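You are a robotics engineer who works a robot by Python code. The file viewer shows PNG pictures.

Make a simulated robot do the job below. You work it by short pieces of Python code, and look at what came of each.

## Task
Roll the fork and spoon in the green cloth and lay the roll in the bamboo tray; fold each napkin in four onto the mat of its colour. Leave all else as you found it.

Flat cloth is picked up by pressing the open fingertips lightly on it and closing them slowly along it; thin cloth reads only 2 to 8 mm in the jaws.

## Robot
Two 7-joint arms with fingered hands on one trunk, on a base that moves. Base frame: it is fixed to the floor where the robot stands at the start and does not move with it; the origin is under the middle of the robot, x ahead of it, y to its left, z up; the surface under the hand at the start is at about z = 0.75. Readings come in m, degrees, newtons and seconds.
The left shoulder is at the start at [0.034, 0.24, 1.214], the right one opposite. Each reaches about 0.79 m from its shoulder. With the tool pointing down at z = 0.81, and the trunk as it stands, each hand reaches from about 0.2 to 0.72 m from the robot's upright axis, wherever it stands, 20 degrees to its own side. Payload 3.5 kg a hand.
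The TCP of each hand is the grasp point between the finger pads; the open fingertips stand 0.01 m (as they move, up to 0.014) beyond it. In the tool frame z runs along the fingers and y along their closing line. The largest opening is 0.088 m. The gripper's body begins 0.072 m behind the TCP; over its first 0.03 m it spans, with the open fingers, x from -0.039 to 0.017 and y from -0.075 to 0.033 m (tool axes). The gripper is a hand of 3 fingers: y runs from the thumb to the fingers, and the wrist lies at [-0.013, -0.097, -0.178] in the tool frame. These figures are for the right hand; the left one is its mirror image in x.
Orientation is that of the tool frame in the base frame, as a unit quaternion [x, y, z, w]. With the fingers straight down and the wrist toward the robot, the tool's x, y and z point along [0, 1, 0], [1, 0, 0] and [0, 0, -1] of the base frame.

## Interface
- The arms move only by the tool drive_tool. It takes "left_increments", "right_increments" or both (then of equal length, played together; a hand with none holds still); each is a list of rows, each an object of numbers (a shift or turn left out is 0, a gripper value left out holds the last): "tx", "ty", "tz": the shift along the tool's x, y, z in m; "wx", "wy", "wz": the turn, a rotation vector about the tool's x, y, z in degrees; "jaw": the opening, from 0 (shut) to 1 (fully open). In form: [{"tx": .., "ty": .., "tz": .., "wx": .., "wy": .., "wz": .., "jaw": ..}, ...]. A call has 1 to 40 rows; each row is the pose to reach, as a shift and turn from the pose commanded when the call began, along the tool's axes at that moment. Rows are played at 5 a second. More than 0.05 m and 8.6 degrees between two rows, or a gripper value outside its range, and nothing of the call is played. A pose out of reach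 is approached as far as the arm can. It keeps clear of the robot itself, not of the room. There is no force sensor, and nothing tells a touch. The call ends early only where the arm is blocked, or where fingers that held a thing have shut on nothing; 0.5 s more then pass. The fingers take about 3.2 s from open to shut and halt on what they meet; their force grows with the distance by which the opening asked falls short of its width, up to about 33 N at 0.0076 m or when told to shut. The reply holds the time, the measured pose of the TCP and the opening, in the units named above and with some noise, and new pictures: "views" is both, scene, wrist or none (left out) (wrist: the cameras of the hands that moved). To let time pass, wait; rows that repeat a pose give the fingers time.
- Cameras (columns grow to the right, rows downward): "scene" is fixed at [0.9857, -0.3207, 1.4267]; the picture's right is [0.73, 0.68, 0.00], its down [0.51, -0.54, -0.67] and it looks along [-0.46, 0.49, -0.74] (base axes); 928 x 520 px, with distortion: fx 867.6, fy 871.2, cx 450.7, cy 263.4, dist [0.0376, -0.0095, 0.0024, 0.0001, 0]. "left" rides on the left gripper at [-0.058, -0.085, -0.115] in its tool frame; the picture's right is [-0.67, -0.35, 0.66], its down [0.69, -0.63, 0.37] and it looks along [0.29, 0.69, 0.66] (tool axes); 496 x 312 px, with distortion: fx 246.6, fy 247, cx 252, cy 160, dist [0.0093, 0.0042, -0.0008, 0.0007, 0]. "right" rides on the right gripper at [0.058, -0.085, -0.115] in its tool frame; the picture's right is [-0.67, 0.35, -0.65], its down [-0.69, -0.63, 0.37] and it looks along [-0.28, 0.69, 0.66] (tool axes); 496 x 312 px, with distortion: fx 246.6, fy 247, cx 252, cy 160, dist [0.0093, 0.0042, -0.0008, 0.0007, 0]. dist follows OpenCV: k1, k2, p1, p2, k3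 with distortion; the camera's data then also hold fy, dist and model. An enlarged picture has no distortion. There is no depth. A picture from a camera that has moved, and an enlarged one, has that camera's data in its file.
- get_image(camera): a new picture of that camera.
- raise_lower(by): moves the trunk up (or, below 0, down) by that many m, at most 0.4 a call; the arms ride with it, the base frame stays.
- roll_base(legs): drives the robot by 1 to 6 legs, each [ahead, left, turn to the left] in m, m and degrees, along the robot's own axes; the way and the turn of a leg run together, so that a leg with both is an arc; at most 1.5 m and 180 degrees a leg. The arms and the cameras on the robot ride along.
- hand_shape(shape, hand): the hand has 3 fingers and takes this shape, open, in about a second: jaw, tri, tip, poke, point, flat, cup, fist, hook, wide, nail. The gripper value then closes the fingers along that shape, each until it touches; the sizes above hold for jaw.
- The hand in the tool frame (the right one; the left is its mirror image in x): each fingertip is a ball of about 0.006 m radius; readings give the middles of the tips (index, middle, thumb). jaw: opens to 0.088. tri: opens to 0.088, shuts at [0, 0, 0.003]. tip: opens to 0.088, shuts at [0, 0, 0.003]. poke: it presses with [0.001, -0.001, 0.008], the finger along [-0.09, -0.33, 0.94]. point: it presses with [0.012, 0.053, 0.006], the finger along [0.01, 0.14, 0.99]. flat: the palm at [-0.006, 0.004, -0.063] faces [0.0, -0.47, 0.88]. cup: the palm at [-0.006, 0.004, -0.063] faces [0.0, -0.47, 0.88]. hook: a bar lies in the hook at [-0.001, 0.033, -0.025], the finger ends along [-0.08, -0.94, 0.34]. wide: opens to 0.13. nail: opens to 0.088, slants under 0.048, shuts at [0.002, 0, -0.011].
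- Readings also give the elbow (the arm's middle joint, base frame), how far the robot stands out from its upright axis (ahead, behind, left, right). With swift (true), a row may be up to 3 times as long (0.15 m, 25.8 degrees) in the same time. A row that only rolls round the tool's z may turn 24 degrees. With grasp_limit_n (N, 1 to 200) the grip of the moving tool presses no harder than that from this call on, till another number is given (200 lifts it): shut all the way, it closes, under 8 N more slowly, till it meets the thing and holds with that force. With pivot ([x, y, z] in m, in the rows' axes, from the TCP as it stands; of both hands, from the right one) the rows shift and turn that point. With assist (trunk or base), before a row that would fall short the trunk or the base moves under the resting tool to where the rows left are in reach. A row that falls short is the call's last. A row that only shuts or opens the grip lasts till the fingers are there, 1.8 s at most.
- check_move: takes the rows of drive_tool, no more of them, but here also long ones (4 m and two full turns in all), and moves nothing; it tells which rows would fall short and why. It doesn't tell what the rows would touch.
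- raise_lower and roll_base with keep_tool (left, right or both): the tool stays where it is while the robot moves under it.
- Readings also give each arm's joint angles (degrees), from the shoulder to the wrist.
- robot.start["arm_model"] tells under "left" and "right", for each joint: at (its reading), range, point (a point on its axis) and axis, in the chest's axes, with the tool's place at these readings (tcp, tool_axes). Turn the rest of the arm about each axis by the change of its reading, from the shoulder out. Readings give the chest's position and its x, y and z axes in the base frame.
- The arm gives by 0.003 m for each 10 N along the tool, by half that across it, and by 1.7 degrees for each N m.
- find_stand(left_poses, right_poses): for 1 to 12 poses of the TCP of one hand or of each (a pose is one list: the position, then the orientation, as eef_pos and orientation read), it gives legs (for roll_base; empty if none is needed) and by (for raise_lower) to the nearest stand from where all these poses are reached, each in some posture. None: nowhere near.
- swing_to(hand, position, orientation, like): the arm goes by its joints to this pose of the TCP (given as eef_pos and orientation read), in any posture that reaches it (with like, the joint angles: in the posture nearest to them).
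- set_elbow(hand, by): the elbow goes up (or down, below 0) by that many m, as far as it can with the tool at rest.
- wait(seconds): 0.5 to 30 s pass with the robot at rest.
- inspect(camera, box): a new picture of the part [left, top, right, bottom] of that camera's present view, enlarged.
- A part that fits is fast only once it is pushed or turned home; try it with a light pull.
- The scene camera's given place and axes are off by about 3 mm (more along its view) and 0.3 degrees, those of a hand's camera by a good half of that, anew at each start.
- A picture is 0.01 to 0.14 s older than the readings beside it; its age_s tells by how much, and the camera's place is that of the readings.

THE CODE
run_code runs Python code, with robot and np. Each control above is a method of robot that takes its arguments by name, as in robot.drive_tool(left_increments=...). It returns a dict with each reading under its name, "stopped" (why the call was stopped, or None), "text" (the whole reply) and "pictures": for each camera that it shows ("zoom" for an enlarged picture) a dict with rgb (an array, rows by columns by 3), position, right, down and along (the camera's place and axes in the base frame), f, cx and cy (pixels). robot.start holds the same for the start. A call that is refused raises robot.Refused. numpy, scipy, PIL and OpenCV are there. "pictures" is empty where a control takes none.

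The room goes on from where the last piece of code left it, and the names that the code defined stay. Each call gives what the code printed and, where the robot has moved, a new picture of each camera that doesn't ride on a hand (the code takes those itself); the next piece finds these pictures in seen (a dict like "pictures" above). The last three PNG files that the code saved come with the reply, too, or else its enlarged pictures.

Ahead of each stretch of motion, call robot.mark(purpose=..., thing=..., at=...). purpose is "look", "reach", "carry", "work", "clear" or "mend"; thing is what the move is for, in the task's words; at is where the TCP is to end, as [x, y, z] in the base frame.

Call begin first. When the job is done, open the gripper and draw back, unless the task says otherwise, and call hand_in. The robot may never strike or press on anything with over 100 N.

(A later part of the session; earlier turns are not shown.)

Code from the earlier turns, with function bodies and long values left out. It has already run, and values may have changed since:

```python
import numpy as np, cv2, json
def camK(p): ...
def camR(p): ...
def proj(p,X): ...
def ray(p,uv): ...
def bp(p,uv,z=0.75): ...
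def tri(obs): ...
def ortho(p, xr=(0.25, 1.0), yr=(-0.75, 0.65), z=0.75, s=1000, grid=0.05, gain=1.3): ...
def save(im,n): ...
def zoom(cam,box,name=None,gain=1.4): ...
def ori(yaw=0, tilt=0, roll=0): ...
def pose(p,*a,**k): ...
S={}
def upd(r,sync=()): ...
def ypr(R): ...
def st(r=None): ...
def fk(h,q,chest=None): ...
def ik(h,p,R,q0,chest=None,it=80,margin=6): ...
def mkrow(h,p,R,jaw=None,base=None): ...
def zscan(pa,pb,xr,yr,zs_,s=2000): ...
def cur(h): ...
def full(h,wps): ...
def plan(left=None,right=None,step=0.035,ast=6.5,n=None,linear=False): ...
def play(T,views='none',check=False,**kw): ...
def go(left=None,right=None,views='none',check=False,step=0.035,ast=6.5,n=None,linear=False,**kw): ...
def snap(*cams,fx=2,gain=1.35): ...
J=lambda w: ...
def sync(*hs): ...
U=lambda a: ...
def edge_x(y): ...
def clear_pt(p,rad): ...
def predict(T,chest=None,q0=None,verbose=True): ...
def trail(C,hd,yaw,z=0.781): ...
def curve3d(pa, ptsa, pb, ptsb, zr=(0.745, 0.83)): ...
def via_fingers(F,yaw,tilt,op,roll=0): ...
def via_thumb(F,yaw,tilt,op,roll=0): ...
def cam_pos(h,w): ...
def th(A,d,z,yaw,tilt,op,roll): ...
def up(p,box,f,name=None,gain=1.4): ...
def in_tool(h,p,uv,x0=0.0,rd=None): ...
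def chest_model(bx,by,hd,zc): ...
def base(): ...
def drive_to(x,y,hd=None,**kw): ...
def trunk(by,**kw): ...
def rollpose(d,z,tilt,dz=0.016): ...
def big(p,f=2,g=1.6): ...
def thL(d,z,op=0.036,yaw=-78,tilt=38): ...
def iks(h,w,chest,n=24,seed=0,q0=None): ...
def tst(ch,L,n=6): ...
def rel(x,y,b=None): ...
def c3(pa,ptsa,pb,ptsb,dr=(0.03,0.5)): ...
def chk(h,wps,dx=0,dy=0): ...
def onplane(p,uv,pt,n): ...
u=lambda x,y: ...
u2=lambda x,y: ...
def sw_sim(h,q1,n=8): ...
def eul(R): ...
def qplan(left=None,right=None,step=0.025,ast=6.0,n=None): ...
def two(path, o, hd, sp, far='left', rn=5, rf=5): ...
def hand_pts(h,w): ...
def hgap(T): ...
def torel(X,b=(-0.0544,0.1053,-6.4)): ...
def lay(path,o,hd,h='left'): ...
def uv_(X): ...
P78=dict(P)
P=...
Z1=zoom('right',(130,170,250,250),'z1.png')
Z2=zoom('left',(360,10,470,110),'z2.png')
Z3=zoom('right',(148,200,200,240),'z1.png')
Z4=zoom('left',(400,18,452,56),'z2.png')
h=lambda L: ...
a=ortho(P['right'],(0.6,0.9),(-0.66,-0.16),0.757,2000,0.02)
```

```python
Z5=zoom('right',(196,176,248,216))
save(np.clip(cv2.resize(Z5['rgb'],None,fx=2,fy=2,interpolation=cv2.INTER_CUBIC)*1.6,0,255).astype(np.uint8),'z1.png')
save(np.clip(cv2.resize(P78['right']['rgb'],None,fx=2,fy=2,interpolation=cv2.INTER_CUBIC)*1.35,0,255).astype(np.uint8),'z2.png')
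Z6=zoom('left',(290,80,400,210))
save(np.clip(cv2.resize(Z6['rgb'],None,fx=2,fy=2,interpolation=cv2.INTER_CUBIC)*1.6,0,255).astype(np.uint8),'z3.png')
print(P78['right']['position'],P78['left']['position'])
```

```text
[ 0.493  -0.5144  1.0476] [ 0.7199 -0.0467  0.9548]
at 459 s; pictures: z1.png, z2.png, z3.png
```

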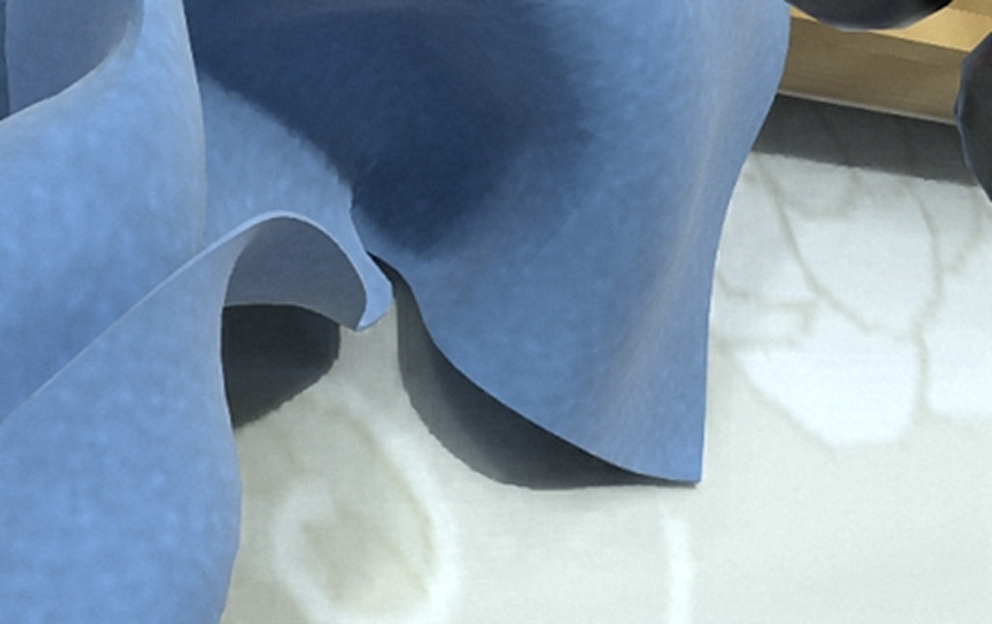

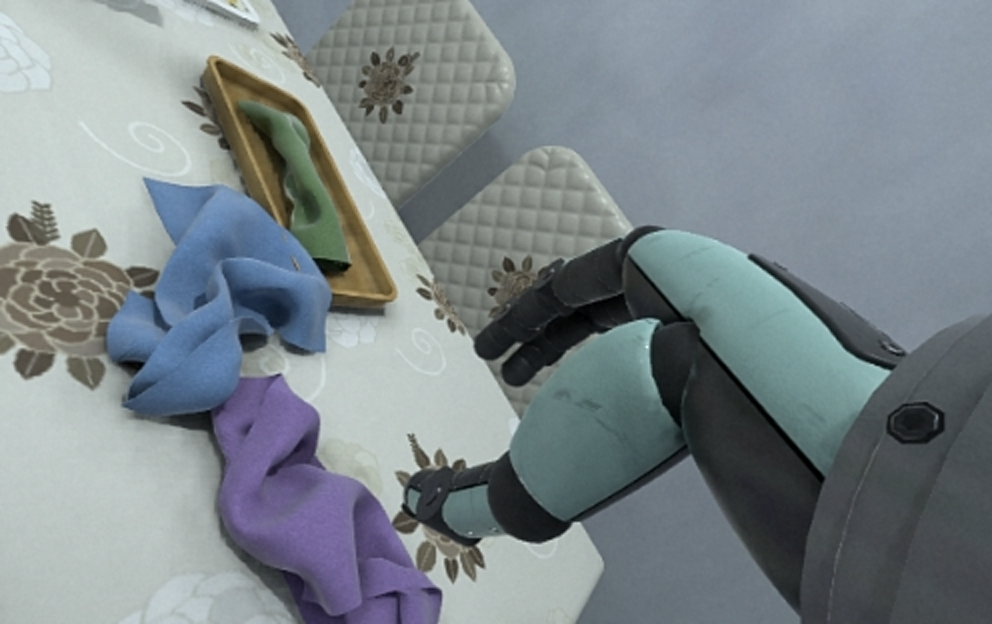

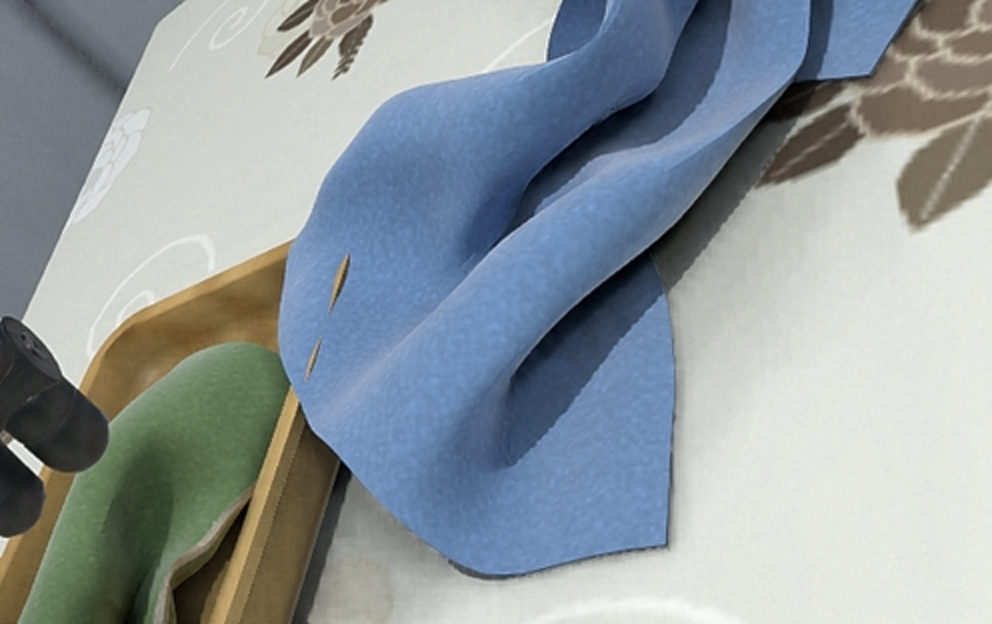

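```python
print('B',bp(Z5,(350,241),0.749))
sh=h([(700,484),(620,486),(540,488),(480,474),(440,442),(410,400),(398,350),(398,300),(385,270)])
SH=np.array([bp(Z5,uv,0.749) for uv in sh]); print(SH.round(3))
# edge points: closest approach of ray with vertical over the shadow curve
t=np.linspace(0,len(SH)-1,300); Sd=np.c_[np.interp(t,range(len(SH)),SH[:,0]),np.interp(t,range(len(SH)),SH[:,1])]
for uv in h([(700,482),(640,472),(580,445),(520,412),(470,380),(435,345),(415,305),(400,275),(370,253)]):
    zs=np.arange(0.749,0.80,0.0005); X=np.array([bp(Z5,uv,z) for z in zs]); X2=X[:,:2]+np.outer(zs-0.749,[0,-0.12])
    d=np.linalg.norm(X2[:,None]-Sd[None],axis=2).min(1); i=d.argmin(); print(uv,X[i].round(4),d[i].round(4))
print('tray bottom',bp(Z5,(392,48),0.75),bp(Z5,(478,62),0.75))
# silhouette of the other edge
for uv in h([(703,440),(708,350),(715,260),(740,180),(775,90),(790,20)]):
    print(uv,[bp(Z5,uv,z).round(3) for z in(0.755,0.765,0.775,0.785)])
a=ortho(P78['right'],(0.62,0.98),(-0.66,-0.16),0.75,2000,0.02); save(a,'o1.png')
```

```text
B [ 0.8256 -0.3941  0.749 ]
[[ 0.825 -0.394  0.749]
 [ 0.812 -0.392  0.749]
 [ 0.8   -0.391  0.749]
 [ 0.791 -0.388  0.749]
 [ 0.787 -0.383  0.749]
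 [ 0.786 -0.378  0.749]
 [ 0.787 -0.372  0.749]
 [ 0.79  -0.367  0.749]
 [ 0.79  -0.363  0.749]]
(350.0, 241.0) [ 0.8249 -0.3942  0.7495] 0.0001
(320.0, 236.0) [ 0.8126 -0.3922  0.752 ] 0.0
(290.0, 222.5) [ 0.7982 -0.3892  0.7575] 0.0001
(260.0, 206.0) [ 0.7894 -0.3847  0.759 ] 0.0003
(235.0, 190.0) [ 0.7863 -0.3796  0.757 ] 0.0001
(217.5, 172.5) [ 0.7862 -0.3744  0.7545] 0.0
(207.5, 152.5) [ 0.7886 -0.3688  0.752 ] 0.0001
(200.0, 137.5) [ 0.7899 -0.3646  0.7505] 0.0002
(185.0, 126.5) [ 0.7885 -0.3611  0.749 ] 0.0025
tray bottom [ 0.8711 -0.3486  0.75  ] [ 0.9053 -0.3553  0.75  ]
(351.5, 220.0) [array([ 0.821, -0.391,  0.755]), array([ 0.808, -0.394,  0.765]), array([ 0.796, -0.396,  0.775]), array([ 0.783, -0.399,  0.785])]
(354.0, 175.0) [array([ 0.829, -0.381,  0.755]), array([ 0.816, -0.384,  0.765]), array([ 0.802, -0.387,  0.775]), array([ 0.789, -0.39 ,  0.785])]
(357.5, 130.0) [array([ 0.837, -0.37 ,  0.755]), array([ 0.824, -0.374,  0.765]), array([ 0.81 , -0.377,  0.775]), array([ 0.797, -0.38 ,  0.785])]
(370.0, 90.0) [array([ 0.848, -0.361,  0.755]), array([ 0.834, -0.365,  0.765]), array([ 0.82 , -0.368,  0.775]), array([ 0.806, -0.372,  0.785])]
(387.5, 45.0) [array([ 0.863, -0.35 ,  0.755]), array([ 0.848, -0.354,  0.765]), array([ 0.834, -0.358,  0.775]), array([ 0.819, -0.362,  0.785])]
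(395.0, 10.0) [array([ 0.872, -0.34 ,  0.755]), array([ 0.857, -0.345,  0.765]), array([ 0.842, -0.349,  0.775]), array([ 0.828, -0.354,  0.785])]
at 459 s; pictures: o1.png
```

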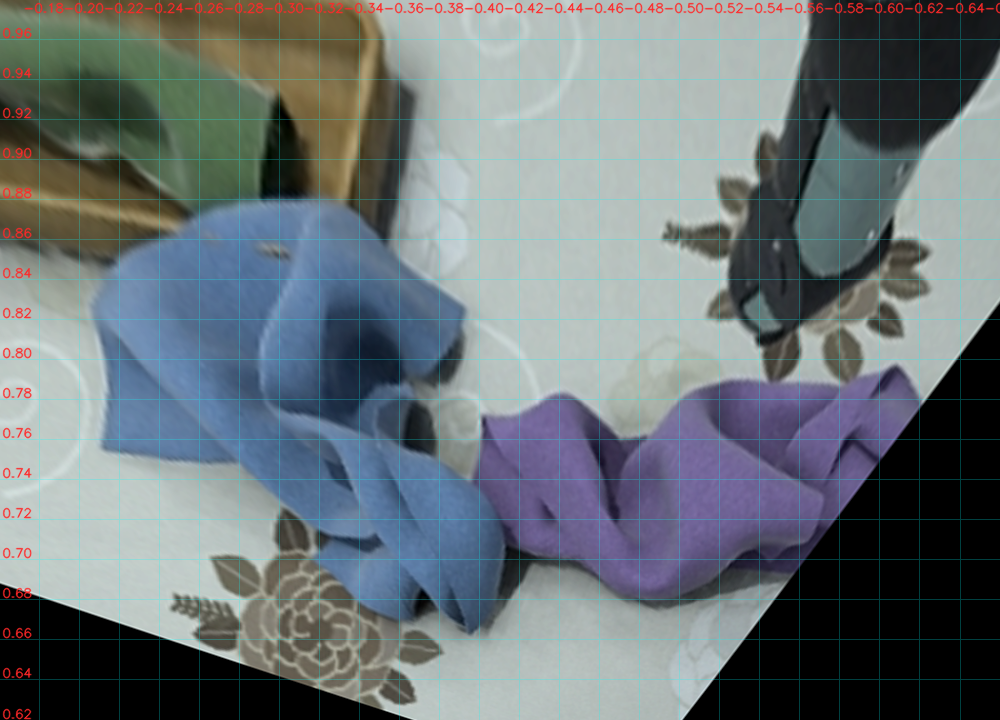

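```python
print({k:(np.round(v,3).tolist() if not isinstance(v,(str,dict,type(None))) else v) for k,v in S.items() if k not in('text','pictures')})
w=via_thumb((0.797,-0.378,0.757),55,38,0.056); print(np.round(w,3))
T=plan(right=[w]); play(T,check=True)
print(robot.find_stand(right_poses=[[*w[:3],*ori(*w[3:6]).as_quat()]])['text'])
```

```text
{'stopped': None, 'time_s': 459.5, 'left_eef_pos': [0.774, -0.134, 0.86], 'left_orientation': [0.952, 0.237, 0.047, 0.187], 'left_gripper_width': 0.049, 'left_shape': 'jaw', 'left_fingertips': [[-0.005, 0.031, 0.003], [0.008, 0.031, 0.004], [0.0, -0.031, 0.003]], 'left_joint angles': [70.4, 45.8, -36.4, 68.7, 109.6, -56.2, -21.9], 'left_elbow': [0.461, 0.154, 0.956], 'right_eef_pos': [0.6, -0.438, 0.93], 'right_orientation': [0.436, 0.892, 0.108, 0.053], 'right_gripper_width': 0.048, 'right_shape': 'jaw', 'right_fingertips': [[0.005, 0.03, 0.004], [-0.01, 0.03, 0.002], [0.0, -0.031, 0.002]], 'right_joint angles': [87.1, 83.0, -67.1, 110.7, 104.7, -41.5, 14.3], 'right_elbow': [0.258, -0.693, 1.097], 'trunk travel left (down, up)': [-0.138, 0.316], 'robot x, y, heading': [0.056, -0.171, -8.3], 'stands out': [0.75, 0.25, 0.46, 0.56], 'chest position': [0.107, -0.181, 1.054], 'chest axes': [[0.955, -0.136, -0.265], [0.141, 0.99, 0.0], [0.262, -0.038, 0.964]], 'arm_model': {'left': {'at': [7.55, 16.08, -25.35, 130.36, 35.29, -115.17, 69.3], 'range': [[-66.0, 170.0], [-23.0, 147.0], [-147.0, 147.0], [2.0, 144.0], [-164.0, 164.0], [-164.0, 164.0], [-172.0, 172.0]], 'point': [[0.0386, 0.1727, 0.0012], [0.0412, 0.24, 0.0014], [0.0531, 0.2648, -0.0847], [0.1069, 0.3098, -0.2856], [0.1811, 0.2601, -0.2505], [0.2969, 0.1594, -0.1313], [0.3331, 0.1594, -0.1726]], 'axis': [[0.0003, -0.9553, -0.2958], [0.9912, -0.0388, 0.1265], [-0.1324, -0.2747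, 0.9524], [-0.4265, -0.8516, -0.3049], [-0.5961, 0.5181, -0.6134], [-0.9399, -0.3028, -0.1578], [-0.6586, 0.0004, 0.7525]], 'slides': [False, False, False, False, False, False, False], 'tcp': [0.4065, 0.1468, -0.3015], 'tool_axes': [[0.0032, 1.0, 0.0023], [0.9973, -0.0033, 0.0732], [0.0732, 0.0021, -0.9973]]}, 'right': {'at': [-2.28, -8.16, -11.5, 131.1, 21.19, -108.0, 37.2], 'range': [[-66.0, 170.0], [-23.0, 147.0], [-147.0, 147.0], [2.0, 144.0], [-164.0, 164.0], [-164.0, 164.0], [-172.0, 172.0]], 'point': [[0.0386, -0.1734, 0.0011], [0.0378, -0.2408, 0.0011], [0.0346, -0.2279, -0.0883], [0.0557, -0.1925, -0.297], [0.1434, -0.1816, -0.2598], [0.2918, -0.1726, -0.1345], [0.328, -0.1726, -0.1759]], 'axis': [[-0.0003, -0.9554, 0.2952], [-0.9993, 0.0117, 0.0368], [-0.0348, 0.1425, -0.9892], [0.1827, -0.9722, -0.1464], [0.7633, 0.0464, 0.6443], [0.7232, -0.6899, -0.0309], [0.6591, -0.0004, -0.7521]], 'slides': [False, False, False, False, False, False, False], 'tcp': [0.4015, -0.16, -0.3047], 'tool_axes': [[0.0003, 1.0, -0.0003], [0.9973, -0.0002, 0.0738], [0.0738, -0.0003, -0.9973]]}}, 'right hand out of reach, approached as far as the arm can': 'row 3 (row 3: the arm is stretched; short by 0.004 m and 1.0 degrees)', 'taken': '', "left joints allow a turn about the tool's z of": [40.0, -140.0], "right joints allow a turn about the tool's z of": [150.0, -90.0]}
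[ 0.812 -0.357  0.78  55.    38.     0.     0.636]
right hand would fall short: row 8 (row 8: the arm is stretched; short by 0.03 m and 3.0 degrees; the last pose is in reach with the trunk moved by -0.1 m; with assist the robot looks for a place from which the rows are in reach) | rows 8
legs: [[0.0, 0.0, 30.0]]
by: -0.1
at 459 s; pictures: scene
```

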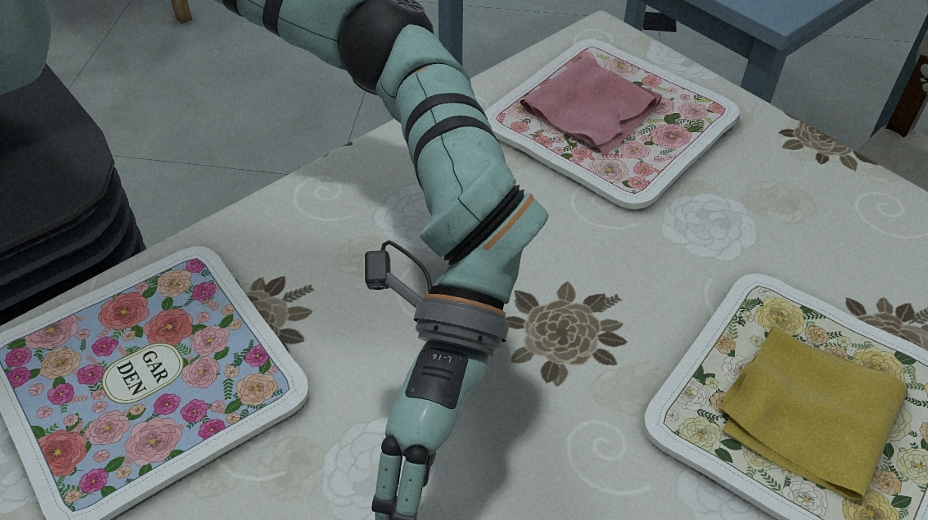

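```python
pre=via_fingers((0.640,-0.392,0.776),78,0,0.024,-35); gr=via_fingers((0.680,-0.390,0.763),78,0,0.024,-35)
print(np.round(pre,3),np.round(gr,3),cam_pos('right',gr).round(3))
T=plan(right=[(0.612,-0.422,0.83,68,4,-25,J(0.03)),pre,gr]); play(T,check=True); predict(T)
print(ori(78,0,-35).apply(np.eye(3)).round(2))
```

```text
[  0.635  -0.41    0.778  78.      0.    -35.      0.273] [  0.675  -0.408   0.765  78.      0.    -35.      0.273] [ 0.546 -0.467  0.826]
every row is in reach | rows 11
right min clear 0.113 row 10 elb [ 0.336 -0.64   0.995] ikerr 0.0002 elbow angle 90..109 qend [ 76.  59. -72.  90.  88. -31. -42.] elb end [ 0.336 -0.64   0.995]
[[-0.8   0.17 -0.57]
 [ 0.21  0.98  0.  ]
 [ 0.56 -0.12 -0.82]]
at 459 s; pictures: scene
```

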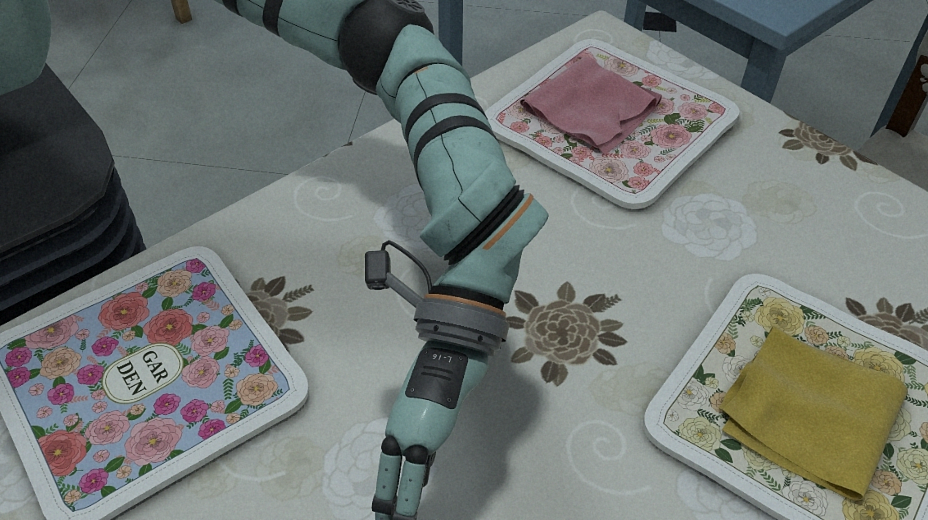

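```python
robot.mark(purpose='reach',thing='blue napkin',at=[0.675,-0.408,0.765])
pre=via_fingers((0.638,-0.391,0.772),78,0,0.024,-38)
r=go(right=[(0.610,-0.422,0.83,68,4,-26,J(0.03)),pre]); st(r)
P81=snap('right','left')
q=proj(P['right'],np.array([0.66,-0.397,0.756])); print(q)
Z7=zoom('right',(q[0]-55,q[1]-45,q[0]+55,q[1]+25))
save(np.clip(cv2.resize(Z7['rgb'],None,fx=2,fy=2,interpolation=cv2.INTER_CUBIC)*1.5,0,255).astype(np.uint8),'z1.png')
Z8=zoom('left',(410,15,490,65))
save(np.clip(cv2.resize(Z8['rgb'],None,fx=2,fy=2,interpolation=cv2.INTER_CUBIC)*1.5,0,255).astype(np.uint8),'z2.png')
```

```text
left [ 0.7747 -0.1337  0.8601] ytr [-61.9  22.2  -0.1] w 0.0491 err mm [-0.3  1.3  0.1] elb [0.461, 0.154, 0.955] q [70.4, 45.9, -36.4, 68.8, 109.5, -56.1, -21.7]
right [ 0.6323 -0.4064  0.7745] ytr [ 78.2   0.1 -38.1] w 0.023 err mm [-0.1  2.1  0.1] elb [0.302, -0.664, 1.0] q [71.6, 65.4, -69.8, 104.3, 69.5, -30.2, -25.5]
t 461.7 base [0.0565, -0.1712, -8.3] chest [0.1075, -0.1807, 1.0531] trunk [-0.138, 0.316]
[231.671  207.4683]
at 462 s; pictures: scene, left.png, z1.png, z2.png
```

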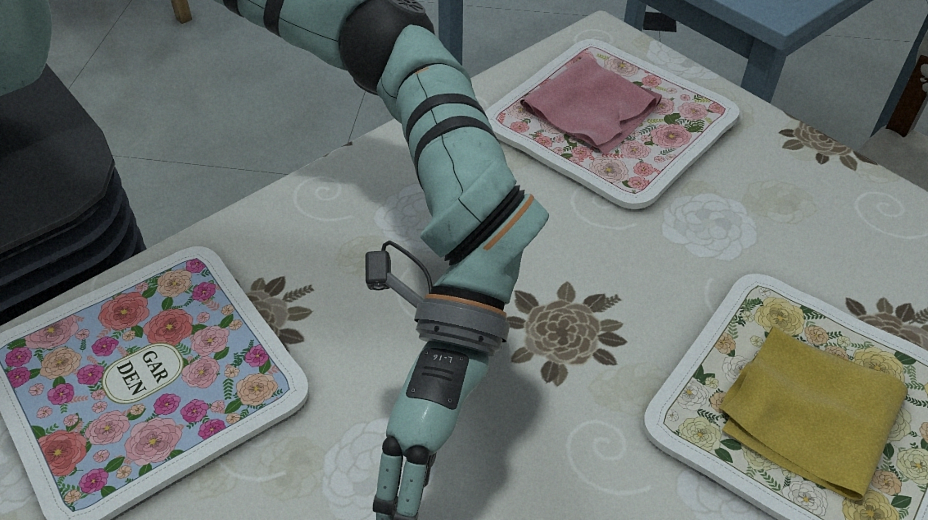

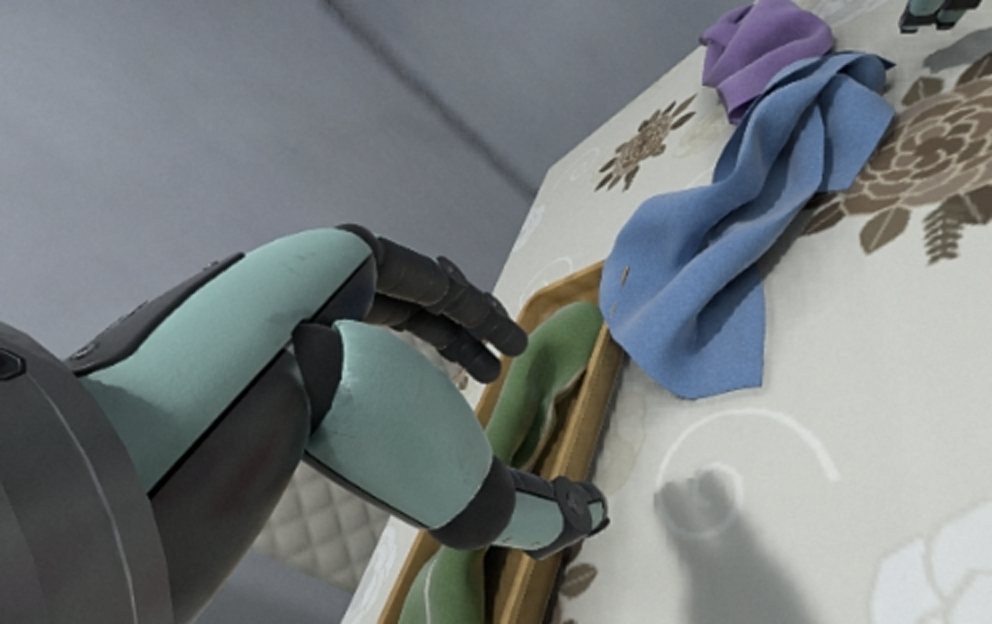

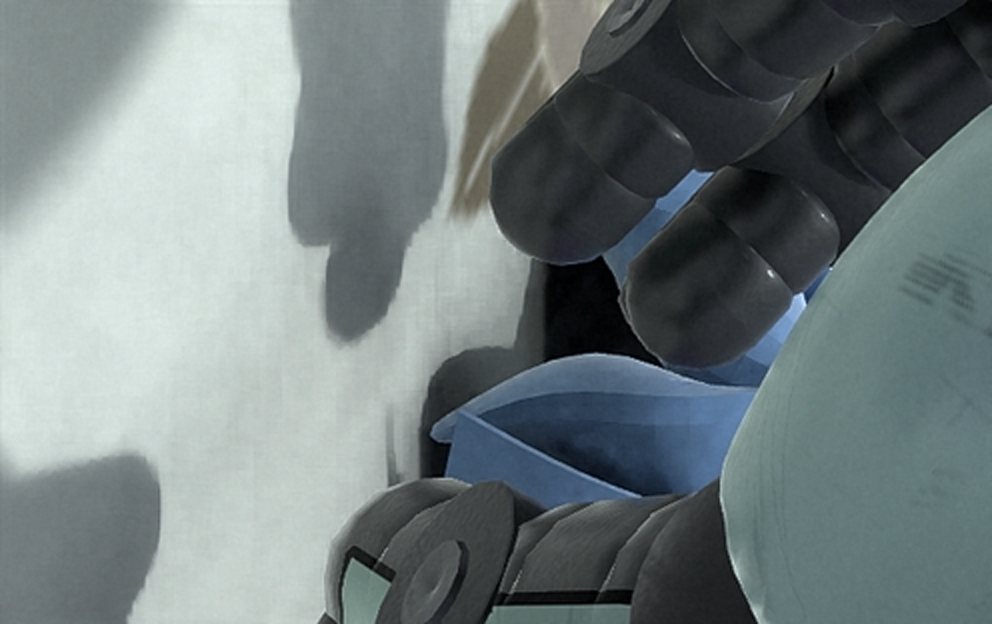

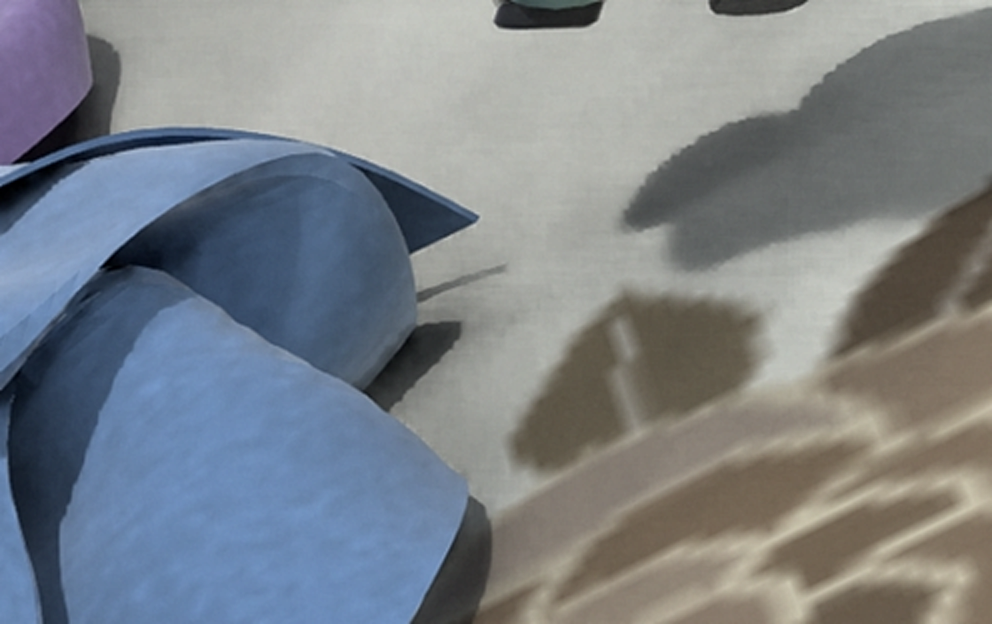

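```python
print(tri([(Z3,(90,218)),(Z7,(230,204))]),tri([(Z8,(240,108.5)),(Z7,(230,204))]))
print('top edge'); c3(Z7,h([(460,410),(500,432),(560,463),(640,496)]),Z8,h([(480,217),(420,186),(350,155),(280,134),(200,127),(120,132),(60,150)]),dr=(0.1,0.25))
print('top edge b'); c3(Z7,h([(460,410),(500,432),(560,463),(640,496)]),Z3,h([(180,436),(230,416),(300,388),(380,345),(480,280),(580,208),(700,95),(800,5)]),dr=(0.1,0.25))
print('lip'); c3(Z7,h([(436,436),(480,412),(520,400),(620,393),(690,393),(750,390)]),Z3,h([(228,410),(245,340),(300,260),(370,190),(400,135),(490,5)]),dr=(0.1,0.25))
print('lip outer'); c3(Z7,h([(436,430),(480,395),(530,367),(595,353),(660,368),(720,386)]),Z3,h([(222,410),(226,360),(250,280),(300,210),(385,150),(490,5)]),dr=(0.1,0.25))
R=ori(78,0,-38); p=np.array(S['right_eef_pos']); 
for t in S['right_fingertips']:
    X=p+R.apply(t); print(X.round(4),(2*proj(Z7,X)).round())
```

```text
(array([ 0.6604, -0.3971,  0.7522]), [5.119050468201637, 4.7835189870180175]) (array([ 0.6597, -0.3985,  0.7532]), [2.6729627126544986, 2.659832743938283])
top edge
[230. 205.] [ 0.6597 -0.3984  0.7528] 4.4
[250. 216.] [ 0.661  -0.399   0.7564] 0.5
[280. 232.] [ 0.6634 -0.3995  0.7614] 0.8
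[320. 248.] [ 0.6665 -0.3994  0.768 ] 0.5
top edge b
[230. 205.] [ 0.6681 -0.3948  0.7488] 0.3
[250. 216.] [ 0.6704 -0.3951  0.7521] 0.3
[280. 232.] [ 0.6768 -0.394   0.7559] 0.1
[320. 248.] [ 0.7192 -0.3782  0.7488] 0.1
lip
[218. 218.] [ 0.6699 -0.397   0.7468] 20.6
[240. 206.] [ 0.6649 -0.396   0.7521] 4.6
[260. 200.] [ 0.6624 -0.3952  0.7564] 0.3
[310. 196.] [ 0.6568 -0.3952  0.7669] 0.2
[345. 196.] [ 0.6523 -0.396   0.7742] 0.1
[375. 195.] [ 0.6522 -0.3947  0.7788] 0.2
lip outer
[218. 215.] [ 0.6692 -0.3967  0.7469] 19.4
[240. 198.] [ 0.6646 -0.3946  0.7516] 0.4
[265. 184.] [ 0.6646 -0.391   0.7551] 0.2
[298. 176.] [ 0.6624 -0.3895  0.7612] 0.4
[330. 184.] [ 0.6557 -0.3928  0.7698] 0.0
[360. 193.] [ 0.649  -0.3964  0.7775] 0.5
[ 0.6337 -0.389   0.7682] [598. 178.]
[ 0.6445 -0.3904  0.7769] [727. 288.]
[ 0.6299 -0.4234  0.7727] [469. 595.]
at 462 s; pictures: none, as the robot has not moved
```

```python
sil=h([(365,388),(410,335),(416,300),(410,250),(380,185),(340,155),(280,142),(200,143)])
print('lip'); c3(Z7,h([(436,436),(480,412),(520,400),(620,393),(690,393),(750,390)]),Z8,sil,dr=(0.1,0.25))
print('lip outer'); c3(Z7,h([(436,430),(480,395),(530,367),(595,353),(660,368),(720,386)]),Z8,sil,dr=(0.1,0.25))
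for uv in [(388,400),(390,470),(420,470),(424,400),(440,365),(480,348)]: print(uv,bp(Z7,np.array(uv)/2,0.748).round(4))
for uv in [(505,268),(418,298),(460,322),(455,350),(418,324),(385,408)]: print(uv,bp(Z8,np.array(uv)/2,0.748).round(4))
```

```text
lip
[218. 218.] [ 0.6686 -0.3975  0.7474] 0.1
[240. 206.] [ 0.667  -0.3951  0.7512] 0.2
[260. 200.] [ 0.6662 -0.3935  0.7547] 1.0
[310. 196.] [ 0.6649 -0.3915  0.7637] 1.1
[345. 196.] [ 0.6653 -0.3899  0.7695] 1.3
[375. 195.] [ 0.6669 -0.3877  0.774 ] 0.9
lip outer
[218. 215.] [ 0.6684 -0.3971  0.7473] 2.1
[240. 198.] [ 0.6684 -0.3929  0.7499] 0.4
[265. 184.] [ 0.6667 -0.3901  0.7541] 0.5
[298. 176.] [ 0.6654 -0.3881  0.76  ] 0.7
[330. 184.] [ 0.6646 -0.3886  0.7664] 0.4
[360. 193.] [ 0.6659 -0.3884  0.7717] 0.6
(388, 400) [ 0.6562 -0.4005  0.748 ]
(390, 470) [ 0.6617 -0.4042  0.748 ]
(420, 470) [ 0.667  -0.4015  0.748 ]
(424, 400) [ 0.6623 -0.3971  0.748 ]
(440, 365) [ 0.6625 -0.3936  0.748 ]
(480, 348) [ 0.6686 -0.3884  0.748 ]
(505, 268) [ 0.6603 -0.3979  0.748 ]
(418, 298) [ 0.6665 -0.402   0.748 ]
(460, 322) [ 0.6649 -0.3936  0.748 ]
(455, 350) [ 0.6663 -0.3895  0.748 ]
(418, 324) [ 0.6675 -0.3976  0.748 ]
(385, 408) [ 0.6725 -0.387   0.748 ]
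at 462 s; pictures: none, as the robot has not moved
```

```python
W=[via_fingers(F,78,0,0.024,-38) for F in[(0.654,-0.3945,0.7635),(0.667,-0.3955,0.762),(0.679,-0.3965,0.762)]]
r=go(right=W,step=0.007); st(r)
P82=snap('right','left')
Z9=zoom('right',(q[0]-45,q[1]-55,q[0]+65,q[1]+25))
save(np.clip(cv2.resize(Z9['rgb'],None,fx=2,fy=2,interpolation=cv2.INTER_CUBIC)*1.5,0,255).astype(np.uint8),'z1.png')
Z10=zoom('left',(395,5,475,60))
save(np.clip(cv2.resize(Z10['rgb'],None,fx=2,fy=2,interpolation=cv2.INTER_CUBIC)*1.5,0,255).astype(np.uint8),'z2.png')
```

```text
left [ 0.7748 -0.1336  0.8599] ytr [-61.9  22.2  -0.1] w 0.0491 err mm [-0.2  1.4 -0.1] elb [0.461, 0.154, 0.955] q [70.4, 45.9, -36.4, 68.8, 109.5, -56.1, -21.7]
right [ 0.6744 -0.4122  0.7645] ytr [ 78.1   0.1 -38.1] w 0.0232 err mm [1.  1.8 0.1] elb [0.3271, -0.644, 0.998] q [75.8, 60.3, -73.5, 92.1, 82.1, -26.6, -40.1]
t 463.5 base [0.0565, -0.1712, -8.3] chest [0.1076, -0.1805, 1.0531] trunk [-0.138, 0.316]
at 464 s; pictures: scene, left.png, z1.png, z2.png
```

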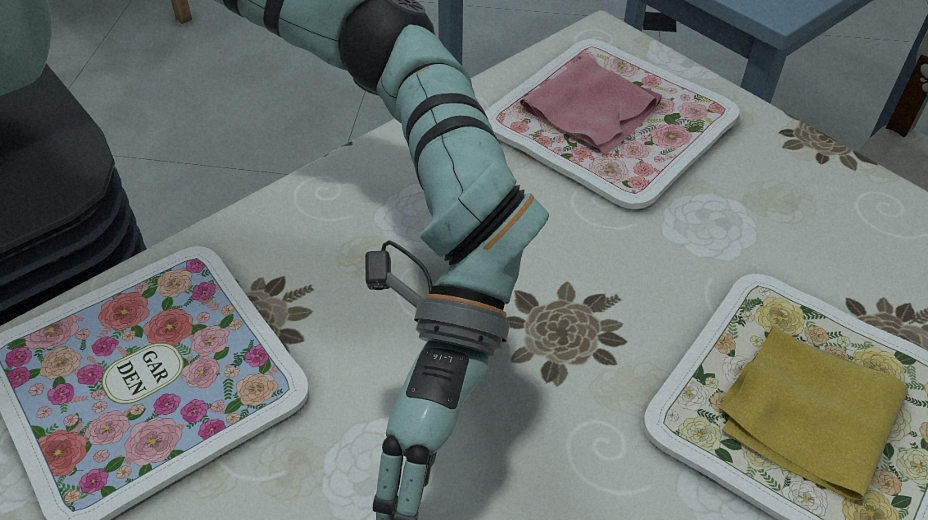

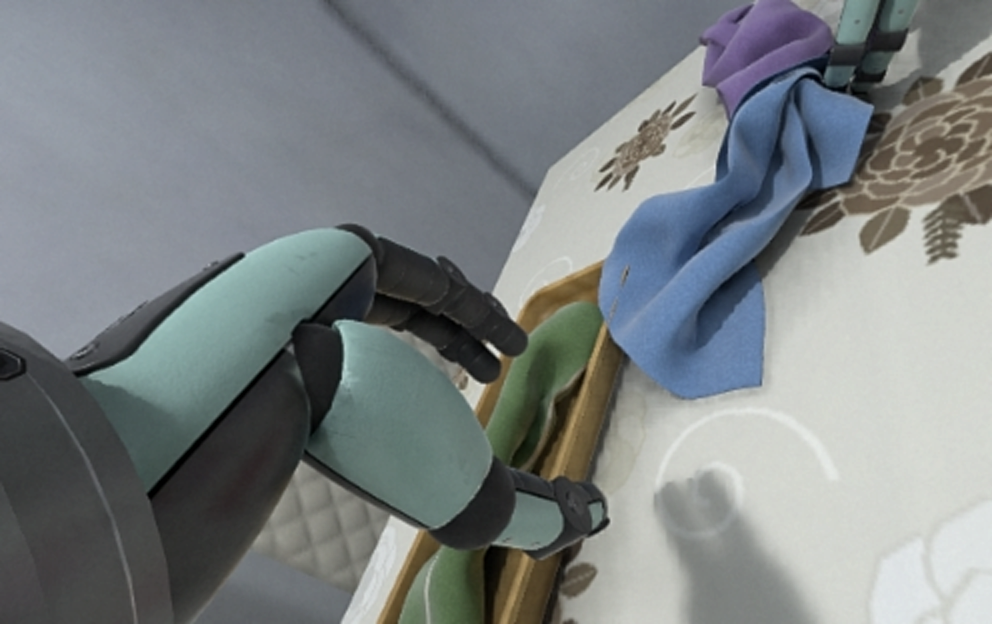

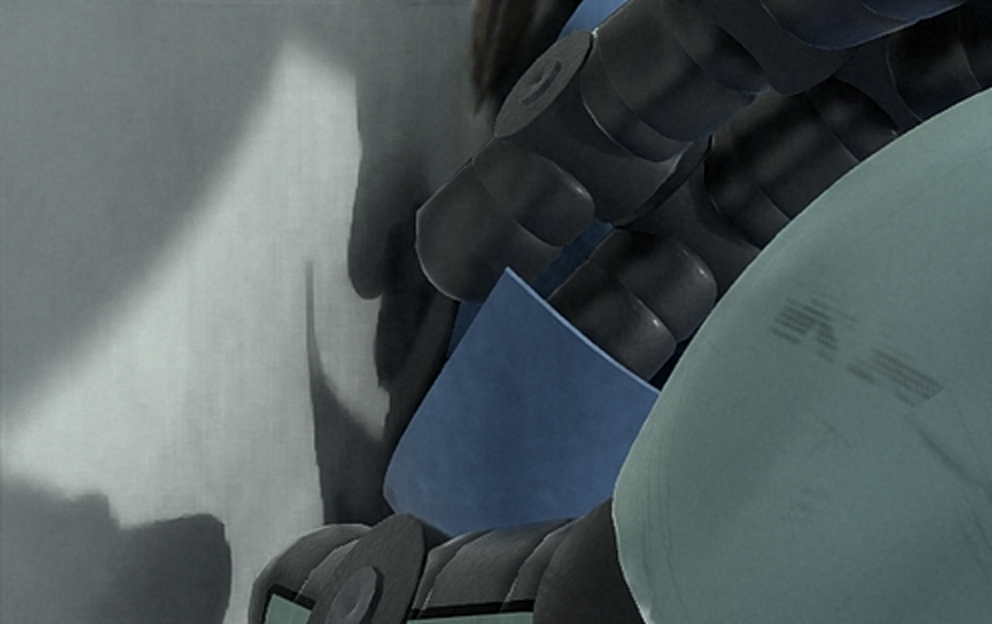

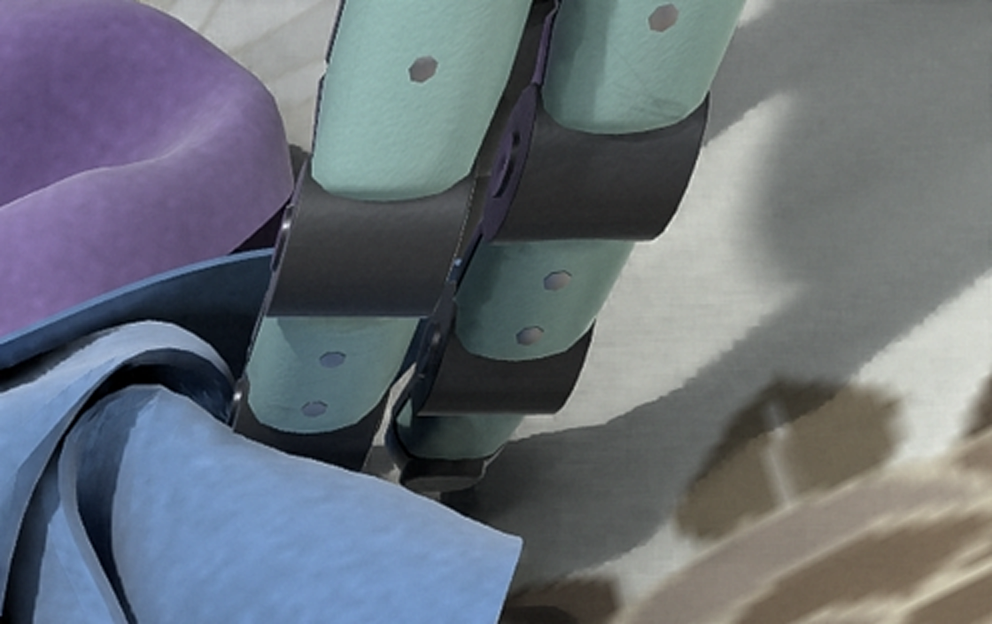

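```python
s=bp(Z9,(155,130),0.748); print('shadow tip',s.round(4))
for uv in [(312,380),(316,480),(322,520)]: print(bp(Z9,np.array(uv)/2,0.748).round(4))
R=ori(78,0,-38); p=np.array(S['right_eef_pos'])
for z in np.arange(0.752,0.775,0.003):
    X=bp(Z9,(254,134),z); print(X.round(4),(1000*R.inv().apply(X-p)).round(1))
for y in(0.004,0.008):
  print('plane y',y)
  for uv in [(508,268),(570,325),(655,392),(450,355),(400,440),(385,495)]:
    X=onplane(Z9,np.array(uv)/2,p+R.apply([0,y,0]),R.apply([0,1,0])); print(uv,X.round(4),(1000*R.inv().apply(X-p)).round(1))
```

```text
shadow tip [ 0.6653 -0.4065  0.748 ]
[ 0.6739 -0.4127  0.748 ]
[ 0.6818 -0.4178  0.748 ]
[ 0.6858 -0.4195  0.748 ]
[ 0.693  -0.3885  0.752 ] [-2.7 27.  18. ]
[ 0.6862 -0.3923  0.755 ] [ 0.  21.9 12.1]
[ 0.6795 -0.396   0.758 ] [ 2.7 16.9  6.1]
[ 0.6727 -0.3998  0.761 ] [ 5.5 11.8  0.2]
[ 0.666  -0.4035  0.764 ] [ 8.2  6.7 -5.8]
[ 0.6592 -0.4073  0.767 ] [ 11.    1.6 -11.7]
[ 0.6525 -0.4111  0.77  ] [ 13.7  -3.4 -17.7]
[ 0.6457 -0.4148  0.773 ] [ 16.5  -8.5 -23.6]
plane y 0.004
(508, 268) [ 0.6624 -0.4055  0.7656] [ 9.7  4.  -9. ]
(570, 325) [ 0.6674 -0.4066  0.77  ] [ 2.9  4.  -9.2]
(655, 392) [ 0.6732 -0.4079  0.7763] [ -5.7   4.  -10.5]
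(450, 355) [ 0.6739 -0.408   0.7586] [4.7 4.  3.8]
(400, 440) [ 0.6865 -0.4107  0.7515] [-1.1  4.  17.4]
(385, 495) [ 0.6951 -0.4125  0.7482] [-6.   4.  25.3]
plane y 0.008
(508, 268) [ 0.6677 -0.4026  0.7632] [ 7.5  8.  -4.3]
(570, 325) [ 0.673  -0.4037  0.7678] [ 0.5  8.  -4.6]
(655, 392) [ 0.679  -0.405   0.7744] [-8.5  8.  -5.9]
(450, 355) [ 0.6797 -0.4052  0.7559] [2.3 8.  9. ]
(400, 440) [ 0.6929 -0.408   0.7485] [-3.7  8.  23.2]
(385, 495) [ 0.7018 -0.4099  0.7451] [-8.8  8.  31.5]
at 464 s; pictures: none, as the robot has not moved
```

```python
r=go(right=[(0.681,-0.414,0.766,78,0,-38,J(0.021)),(0.6865,-0.4145,0.7665,78,0,-38,J(0.018))],step=0.006)
r=go(right=[(0.6865,-0.4145,0.7665,78,0,-38,0)],grasp_limit_n=12); st(r)
robot.mark(purpose='carry',thing='blue napkin',at=[0.62,-0.2,1.08])
r=go(right=[(0.682,-0.413,0.785,78,0,-36,0),(0.680,-0.400,0.84,80,0,-28,0)],step=0.018); st(r)
P83=snap('right','left')
```

```text
left [ 0.7747 -0.1336  0.86  ] ytr [-61.9  22.2  -0.1] w 0.0491 err mm [-0.3  1.4  0. ] elb [0.461, 0.154, 0.955] q [70.4, 45.9, -36.4, 68.8, 109.5, -56.1, -21.7]
right [ 0.687  -0.4134  0.7662] ytr [ 78.1   0.1 -38.1] w 0.0 err mm [ 0.5  1.1 -0.3] elb [0.334, -0.638, 0.998] q [76.8, 58.8, -73.6, 88.7, 86.9, -26.9, -44.8]
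t 465.7 base [0.0565, -0.1712, -8.3] chest [0.1075, -0.1806, 1.0531] trunk [-0.138, 0.316]
left [ 0.7748 -0.1335  0.8599] ytr [-61.9  22.2  -0.1] w 0.0491 err mm [-0.2  1.5 -0.1] elb [0.461, 0.154, 0.955] q [70.4, 45.9, -36.4, 68.8, 109.5, -56.1, -21.7]
right [ 0.6799 -0.398   0.8409] ytr [ 79.8   0.1 -28.1] w 0.0 err mm [-0.1  2.   0.9] elb [0.346, -0.634, 1.04] q [86.0, 60.4, -70.8, 88.2, 110.5, -45.4, -45.1]
t 467.7 base [0.0565, -0.1712, -8.3] chest [0.1076, -0.1805, 1.0531] trunk [-0.138, 0.316]
at 468 s; pictures: scene, right.png, left.png
```

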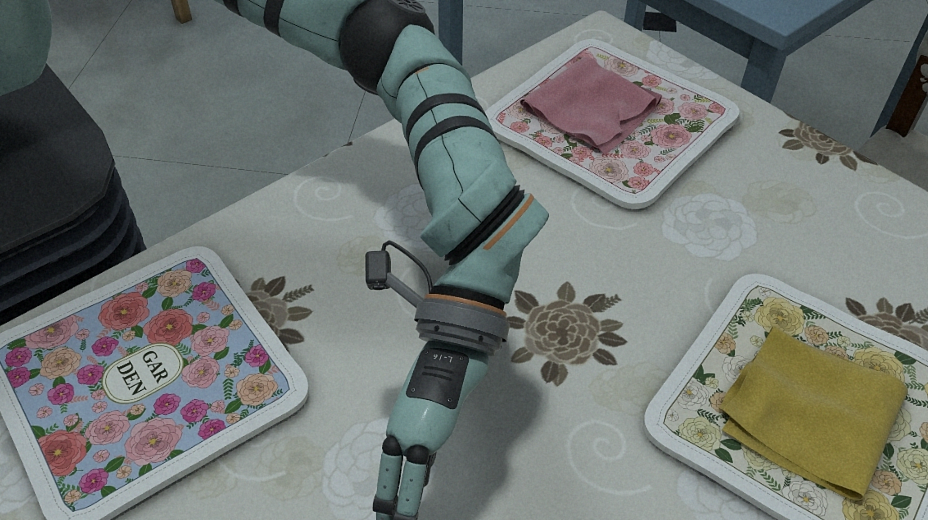

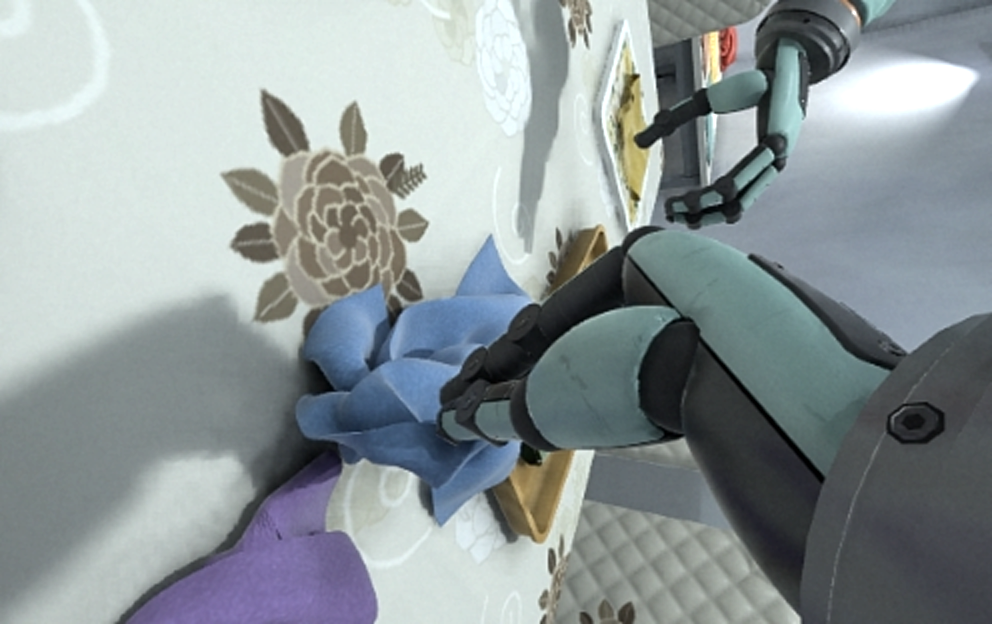

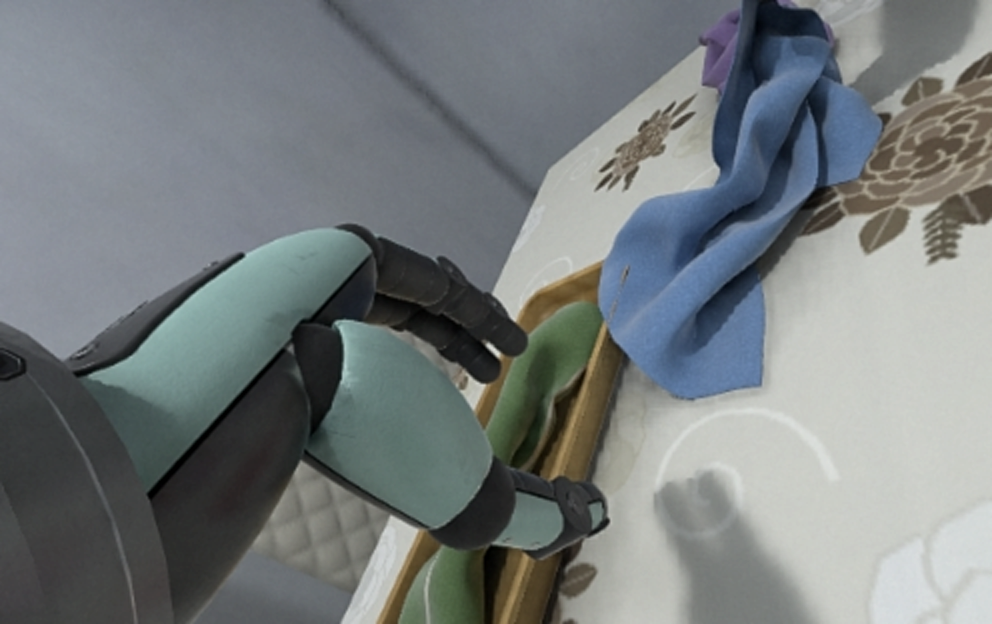

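```python
b=base(); ch=chest_model(*b,1.125); hd=b[2]
L=[]
for (x,y) in[(0.44,-0.03),(0.42,0.0),(0.46,0.0)]:
    for yw in(120,135,150):
        L.append(('right',(*rel(x,y).round(3),1.11,yw+hd,0,0)))
for (x,y) in[(0.50,0.06),(0.54,0.06)]:
    for yw,rl in((-20,-65),(-45,-65),(-45,-50),(-65,-55)):
        L.append(('left',(*rel(x,y).round(3),0.90,yw+hd,0,rl)))
tst(ch,L,4)
for X in[(*rel(0.44,-0.03),1.11),(*rel(0.52,0.06),0.9),(*rel(0.44,-0.03),0.78)]: print(np.round(X,3),proj(P['scene'],np.array(X)).round())
```

```text
right (np.float64(0.488), np.float64(-0.264), 1.11, 111.7, 0, 0) 4 [(7, [94, 43, -46, 90, 157, -112, -9], [0.379, -0.553, 1.159])]
  right (np.float64(0.488), np.float64(-0.264), 1.11, 126.7, 0, 0) 0 []
  right (np.float64(0.488), np.float64(-0.264), 1.11, 141.7, 0, 0) 0 []
  right (np.float64(0.472), np.float64(-0.232), 1.11, 111.7, 0, 0) 4 [(9, [97, 41, -49, 93, 155, -106, -8], [0.384, -0.541, 1.168])]
  right (np.float64(0.472), np.float64(-0.232), 1.11, 126.7, 0, 0) 0 []
  right (np.float64(0.472), np.float64(-0.232), 1.11, 141.7, 0, 0) 0 []
  right (np.float64(0.512), np.float64(-0.238), 1.11, 111.7, 0, 0) 4 [(9, [95, 36, -44, 81, 155, -116, -8], [0.395, -0.517, 1.154])]
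  right (np.float64(0.512), np.float64(-0.238), 1.11, 126.7, 0, 0) 0 []
  right (np.float64(0.512), np.float64(-0.238), 1.11, 141.7, 0, 0) 0 []
  left (np.float64(0.56), np.float64(-0.184), 0.9, -28.3, 0, -65) 3 [(43, [36, 41, -26, 101, 108, -53, 41], [0.342, 0.198, 0.921])]
  left (np.float64(0.56), np.float64(-0.184), 0.9, -53.3, 0, -65) 3 [(26, [49, 36, -30, 77, 138, -83, 24], [0.396, 0.151, 0.946])]
  left (np.float64(0.56), np.float64(-0.184), 0.9, -53.3, 0, -50) 3 [(38, [51, 40, -33, 87, 126, -78, 26], [0.403, 0.166, 0.965])]
  left (np.float64(0.56), np.float64(-0.184), 0.9, -73.3, 0, -55) 3 [(16, [62, 32, -37, 63, 148, -104, 17], [0.437, 0.108, 0.987])]
  left (np.float64(0.6), np.float64(-0.19), 0.9, -28.3, 0, -65) 3 [(52, [41, 38, -26, 90, 112, -56, 36], [0.366, 0.174, 0.927])]
  left (np.float64(0.6), np.float64(-0.19), 0.9, -53.3, 0, -65) 3 [(23, [56, 32, -30, 63, 141, -89, 21], [0.42, 0.119, 0.963])]
  left (np.float64(0.6), np.float64(-0.19), 0.9, -53.3, 0, -50) 3 [(35, [57, 36, -33, 73, 129, -82, 22], [0.423, 0.137, 0.976])]
  left (np.float64(0.6), np.float64(-0.19), 0.9, -73.3, 0, -55) 3 [(13, [71, 26, -36, 42, 151, -113, 12], [0.455, 0.06, 1.013])]
[ 0.488 -0.264  1.11 ] [-132.  134.]
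[ 0.58  -0.187  0.9  ] [173. 363.]
[ 0.488 -0.264  0.78 ] [ 64. 441.]
at 468 s; pictures: none, as the robot has not moved
```

```python
robot.mark(purpose='carry',thing='blue napkin',at=[0.49,-0.24,1.11])
r=trunk(0.07); st(r)
hd=base()[2]
H=rel(0.44,-0.005)
WR=[(0.70,-0.345,0.99,84,0,-26,0),(0.675,-0.305,1.075,90,0,-20,0),(0.58,-0.27,1.11,98,0,-14,0),(*H,1.11,108,0,-10,0)]
pl=rel(0.57,0.20)
WL=[(0.73,-0.09,0.93,-58,16,-12,J(0.046)),(0.69,-0.05,0.93,-55,10,-26,J(0.044)),(0.665,-0.05,0.925,-52,4,-40,J(0.042)),(*pl,0.915,-50,0,-50,J(0.04))]
print(H,pl)
T=plan(WL,WR,step=0.032); play(T,check=True); predict(T); print(hgap(T))
```

```text
left [ 0.7759 -0.134   0.9276] ytr [-62.2  22.    0. ] w 0.0491 err mm [0. 0. 0.] elb [0.44, 0.102, 1.019] q [66.3, 31.6, -20.8, 53.2, 102.0, -67.6, -28.9]
right [ 0.6813 -0.3989  0.9082] ytr [ 80.2  -0.2 -28.1] w 0.0 err mm [0. 0. 0.] elb [0.327, -0.598, 1.052] q [68.6, 46.3, -47.5, 76.3, 103.7, -63.0, -47.3]
t 469.2 base [0.0564, -0.1712, -8.3] chest [0.0778, -0.1765, 1.1298] trunk [-0.208, 0.246]
[ 0.4911 -0.2397] [ 0.6493 -0.0556]
every row is in reach | rows 15
left min clear 0.194 row 14 elb [0.417 0.171 1.01 ] ikerr 0.0003 elbow angle 56..67 qend [  58.   44.  -25.   56.  142. -100.   14.] elb end [0.417 0.171 1.01 ]
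right min clear 0.245 row 0 elb [ 0.344 -0.587  1.061] ikerr 0.0000 elbow angle 63..97 qend [ 95.  46. -50.  97. 144. -94. -16.] elb end [ 0.368 -0.564  1.174]
[0.214 0.206 0.203 0.204 0.211 0.223 0.235 0.241 0.244 0.251 0.257 0.263
 0.268 0.276 0.286]
at 470 s; pictures: scene
```

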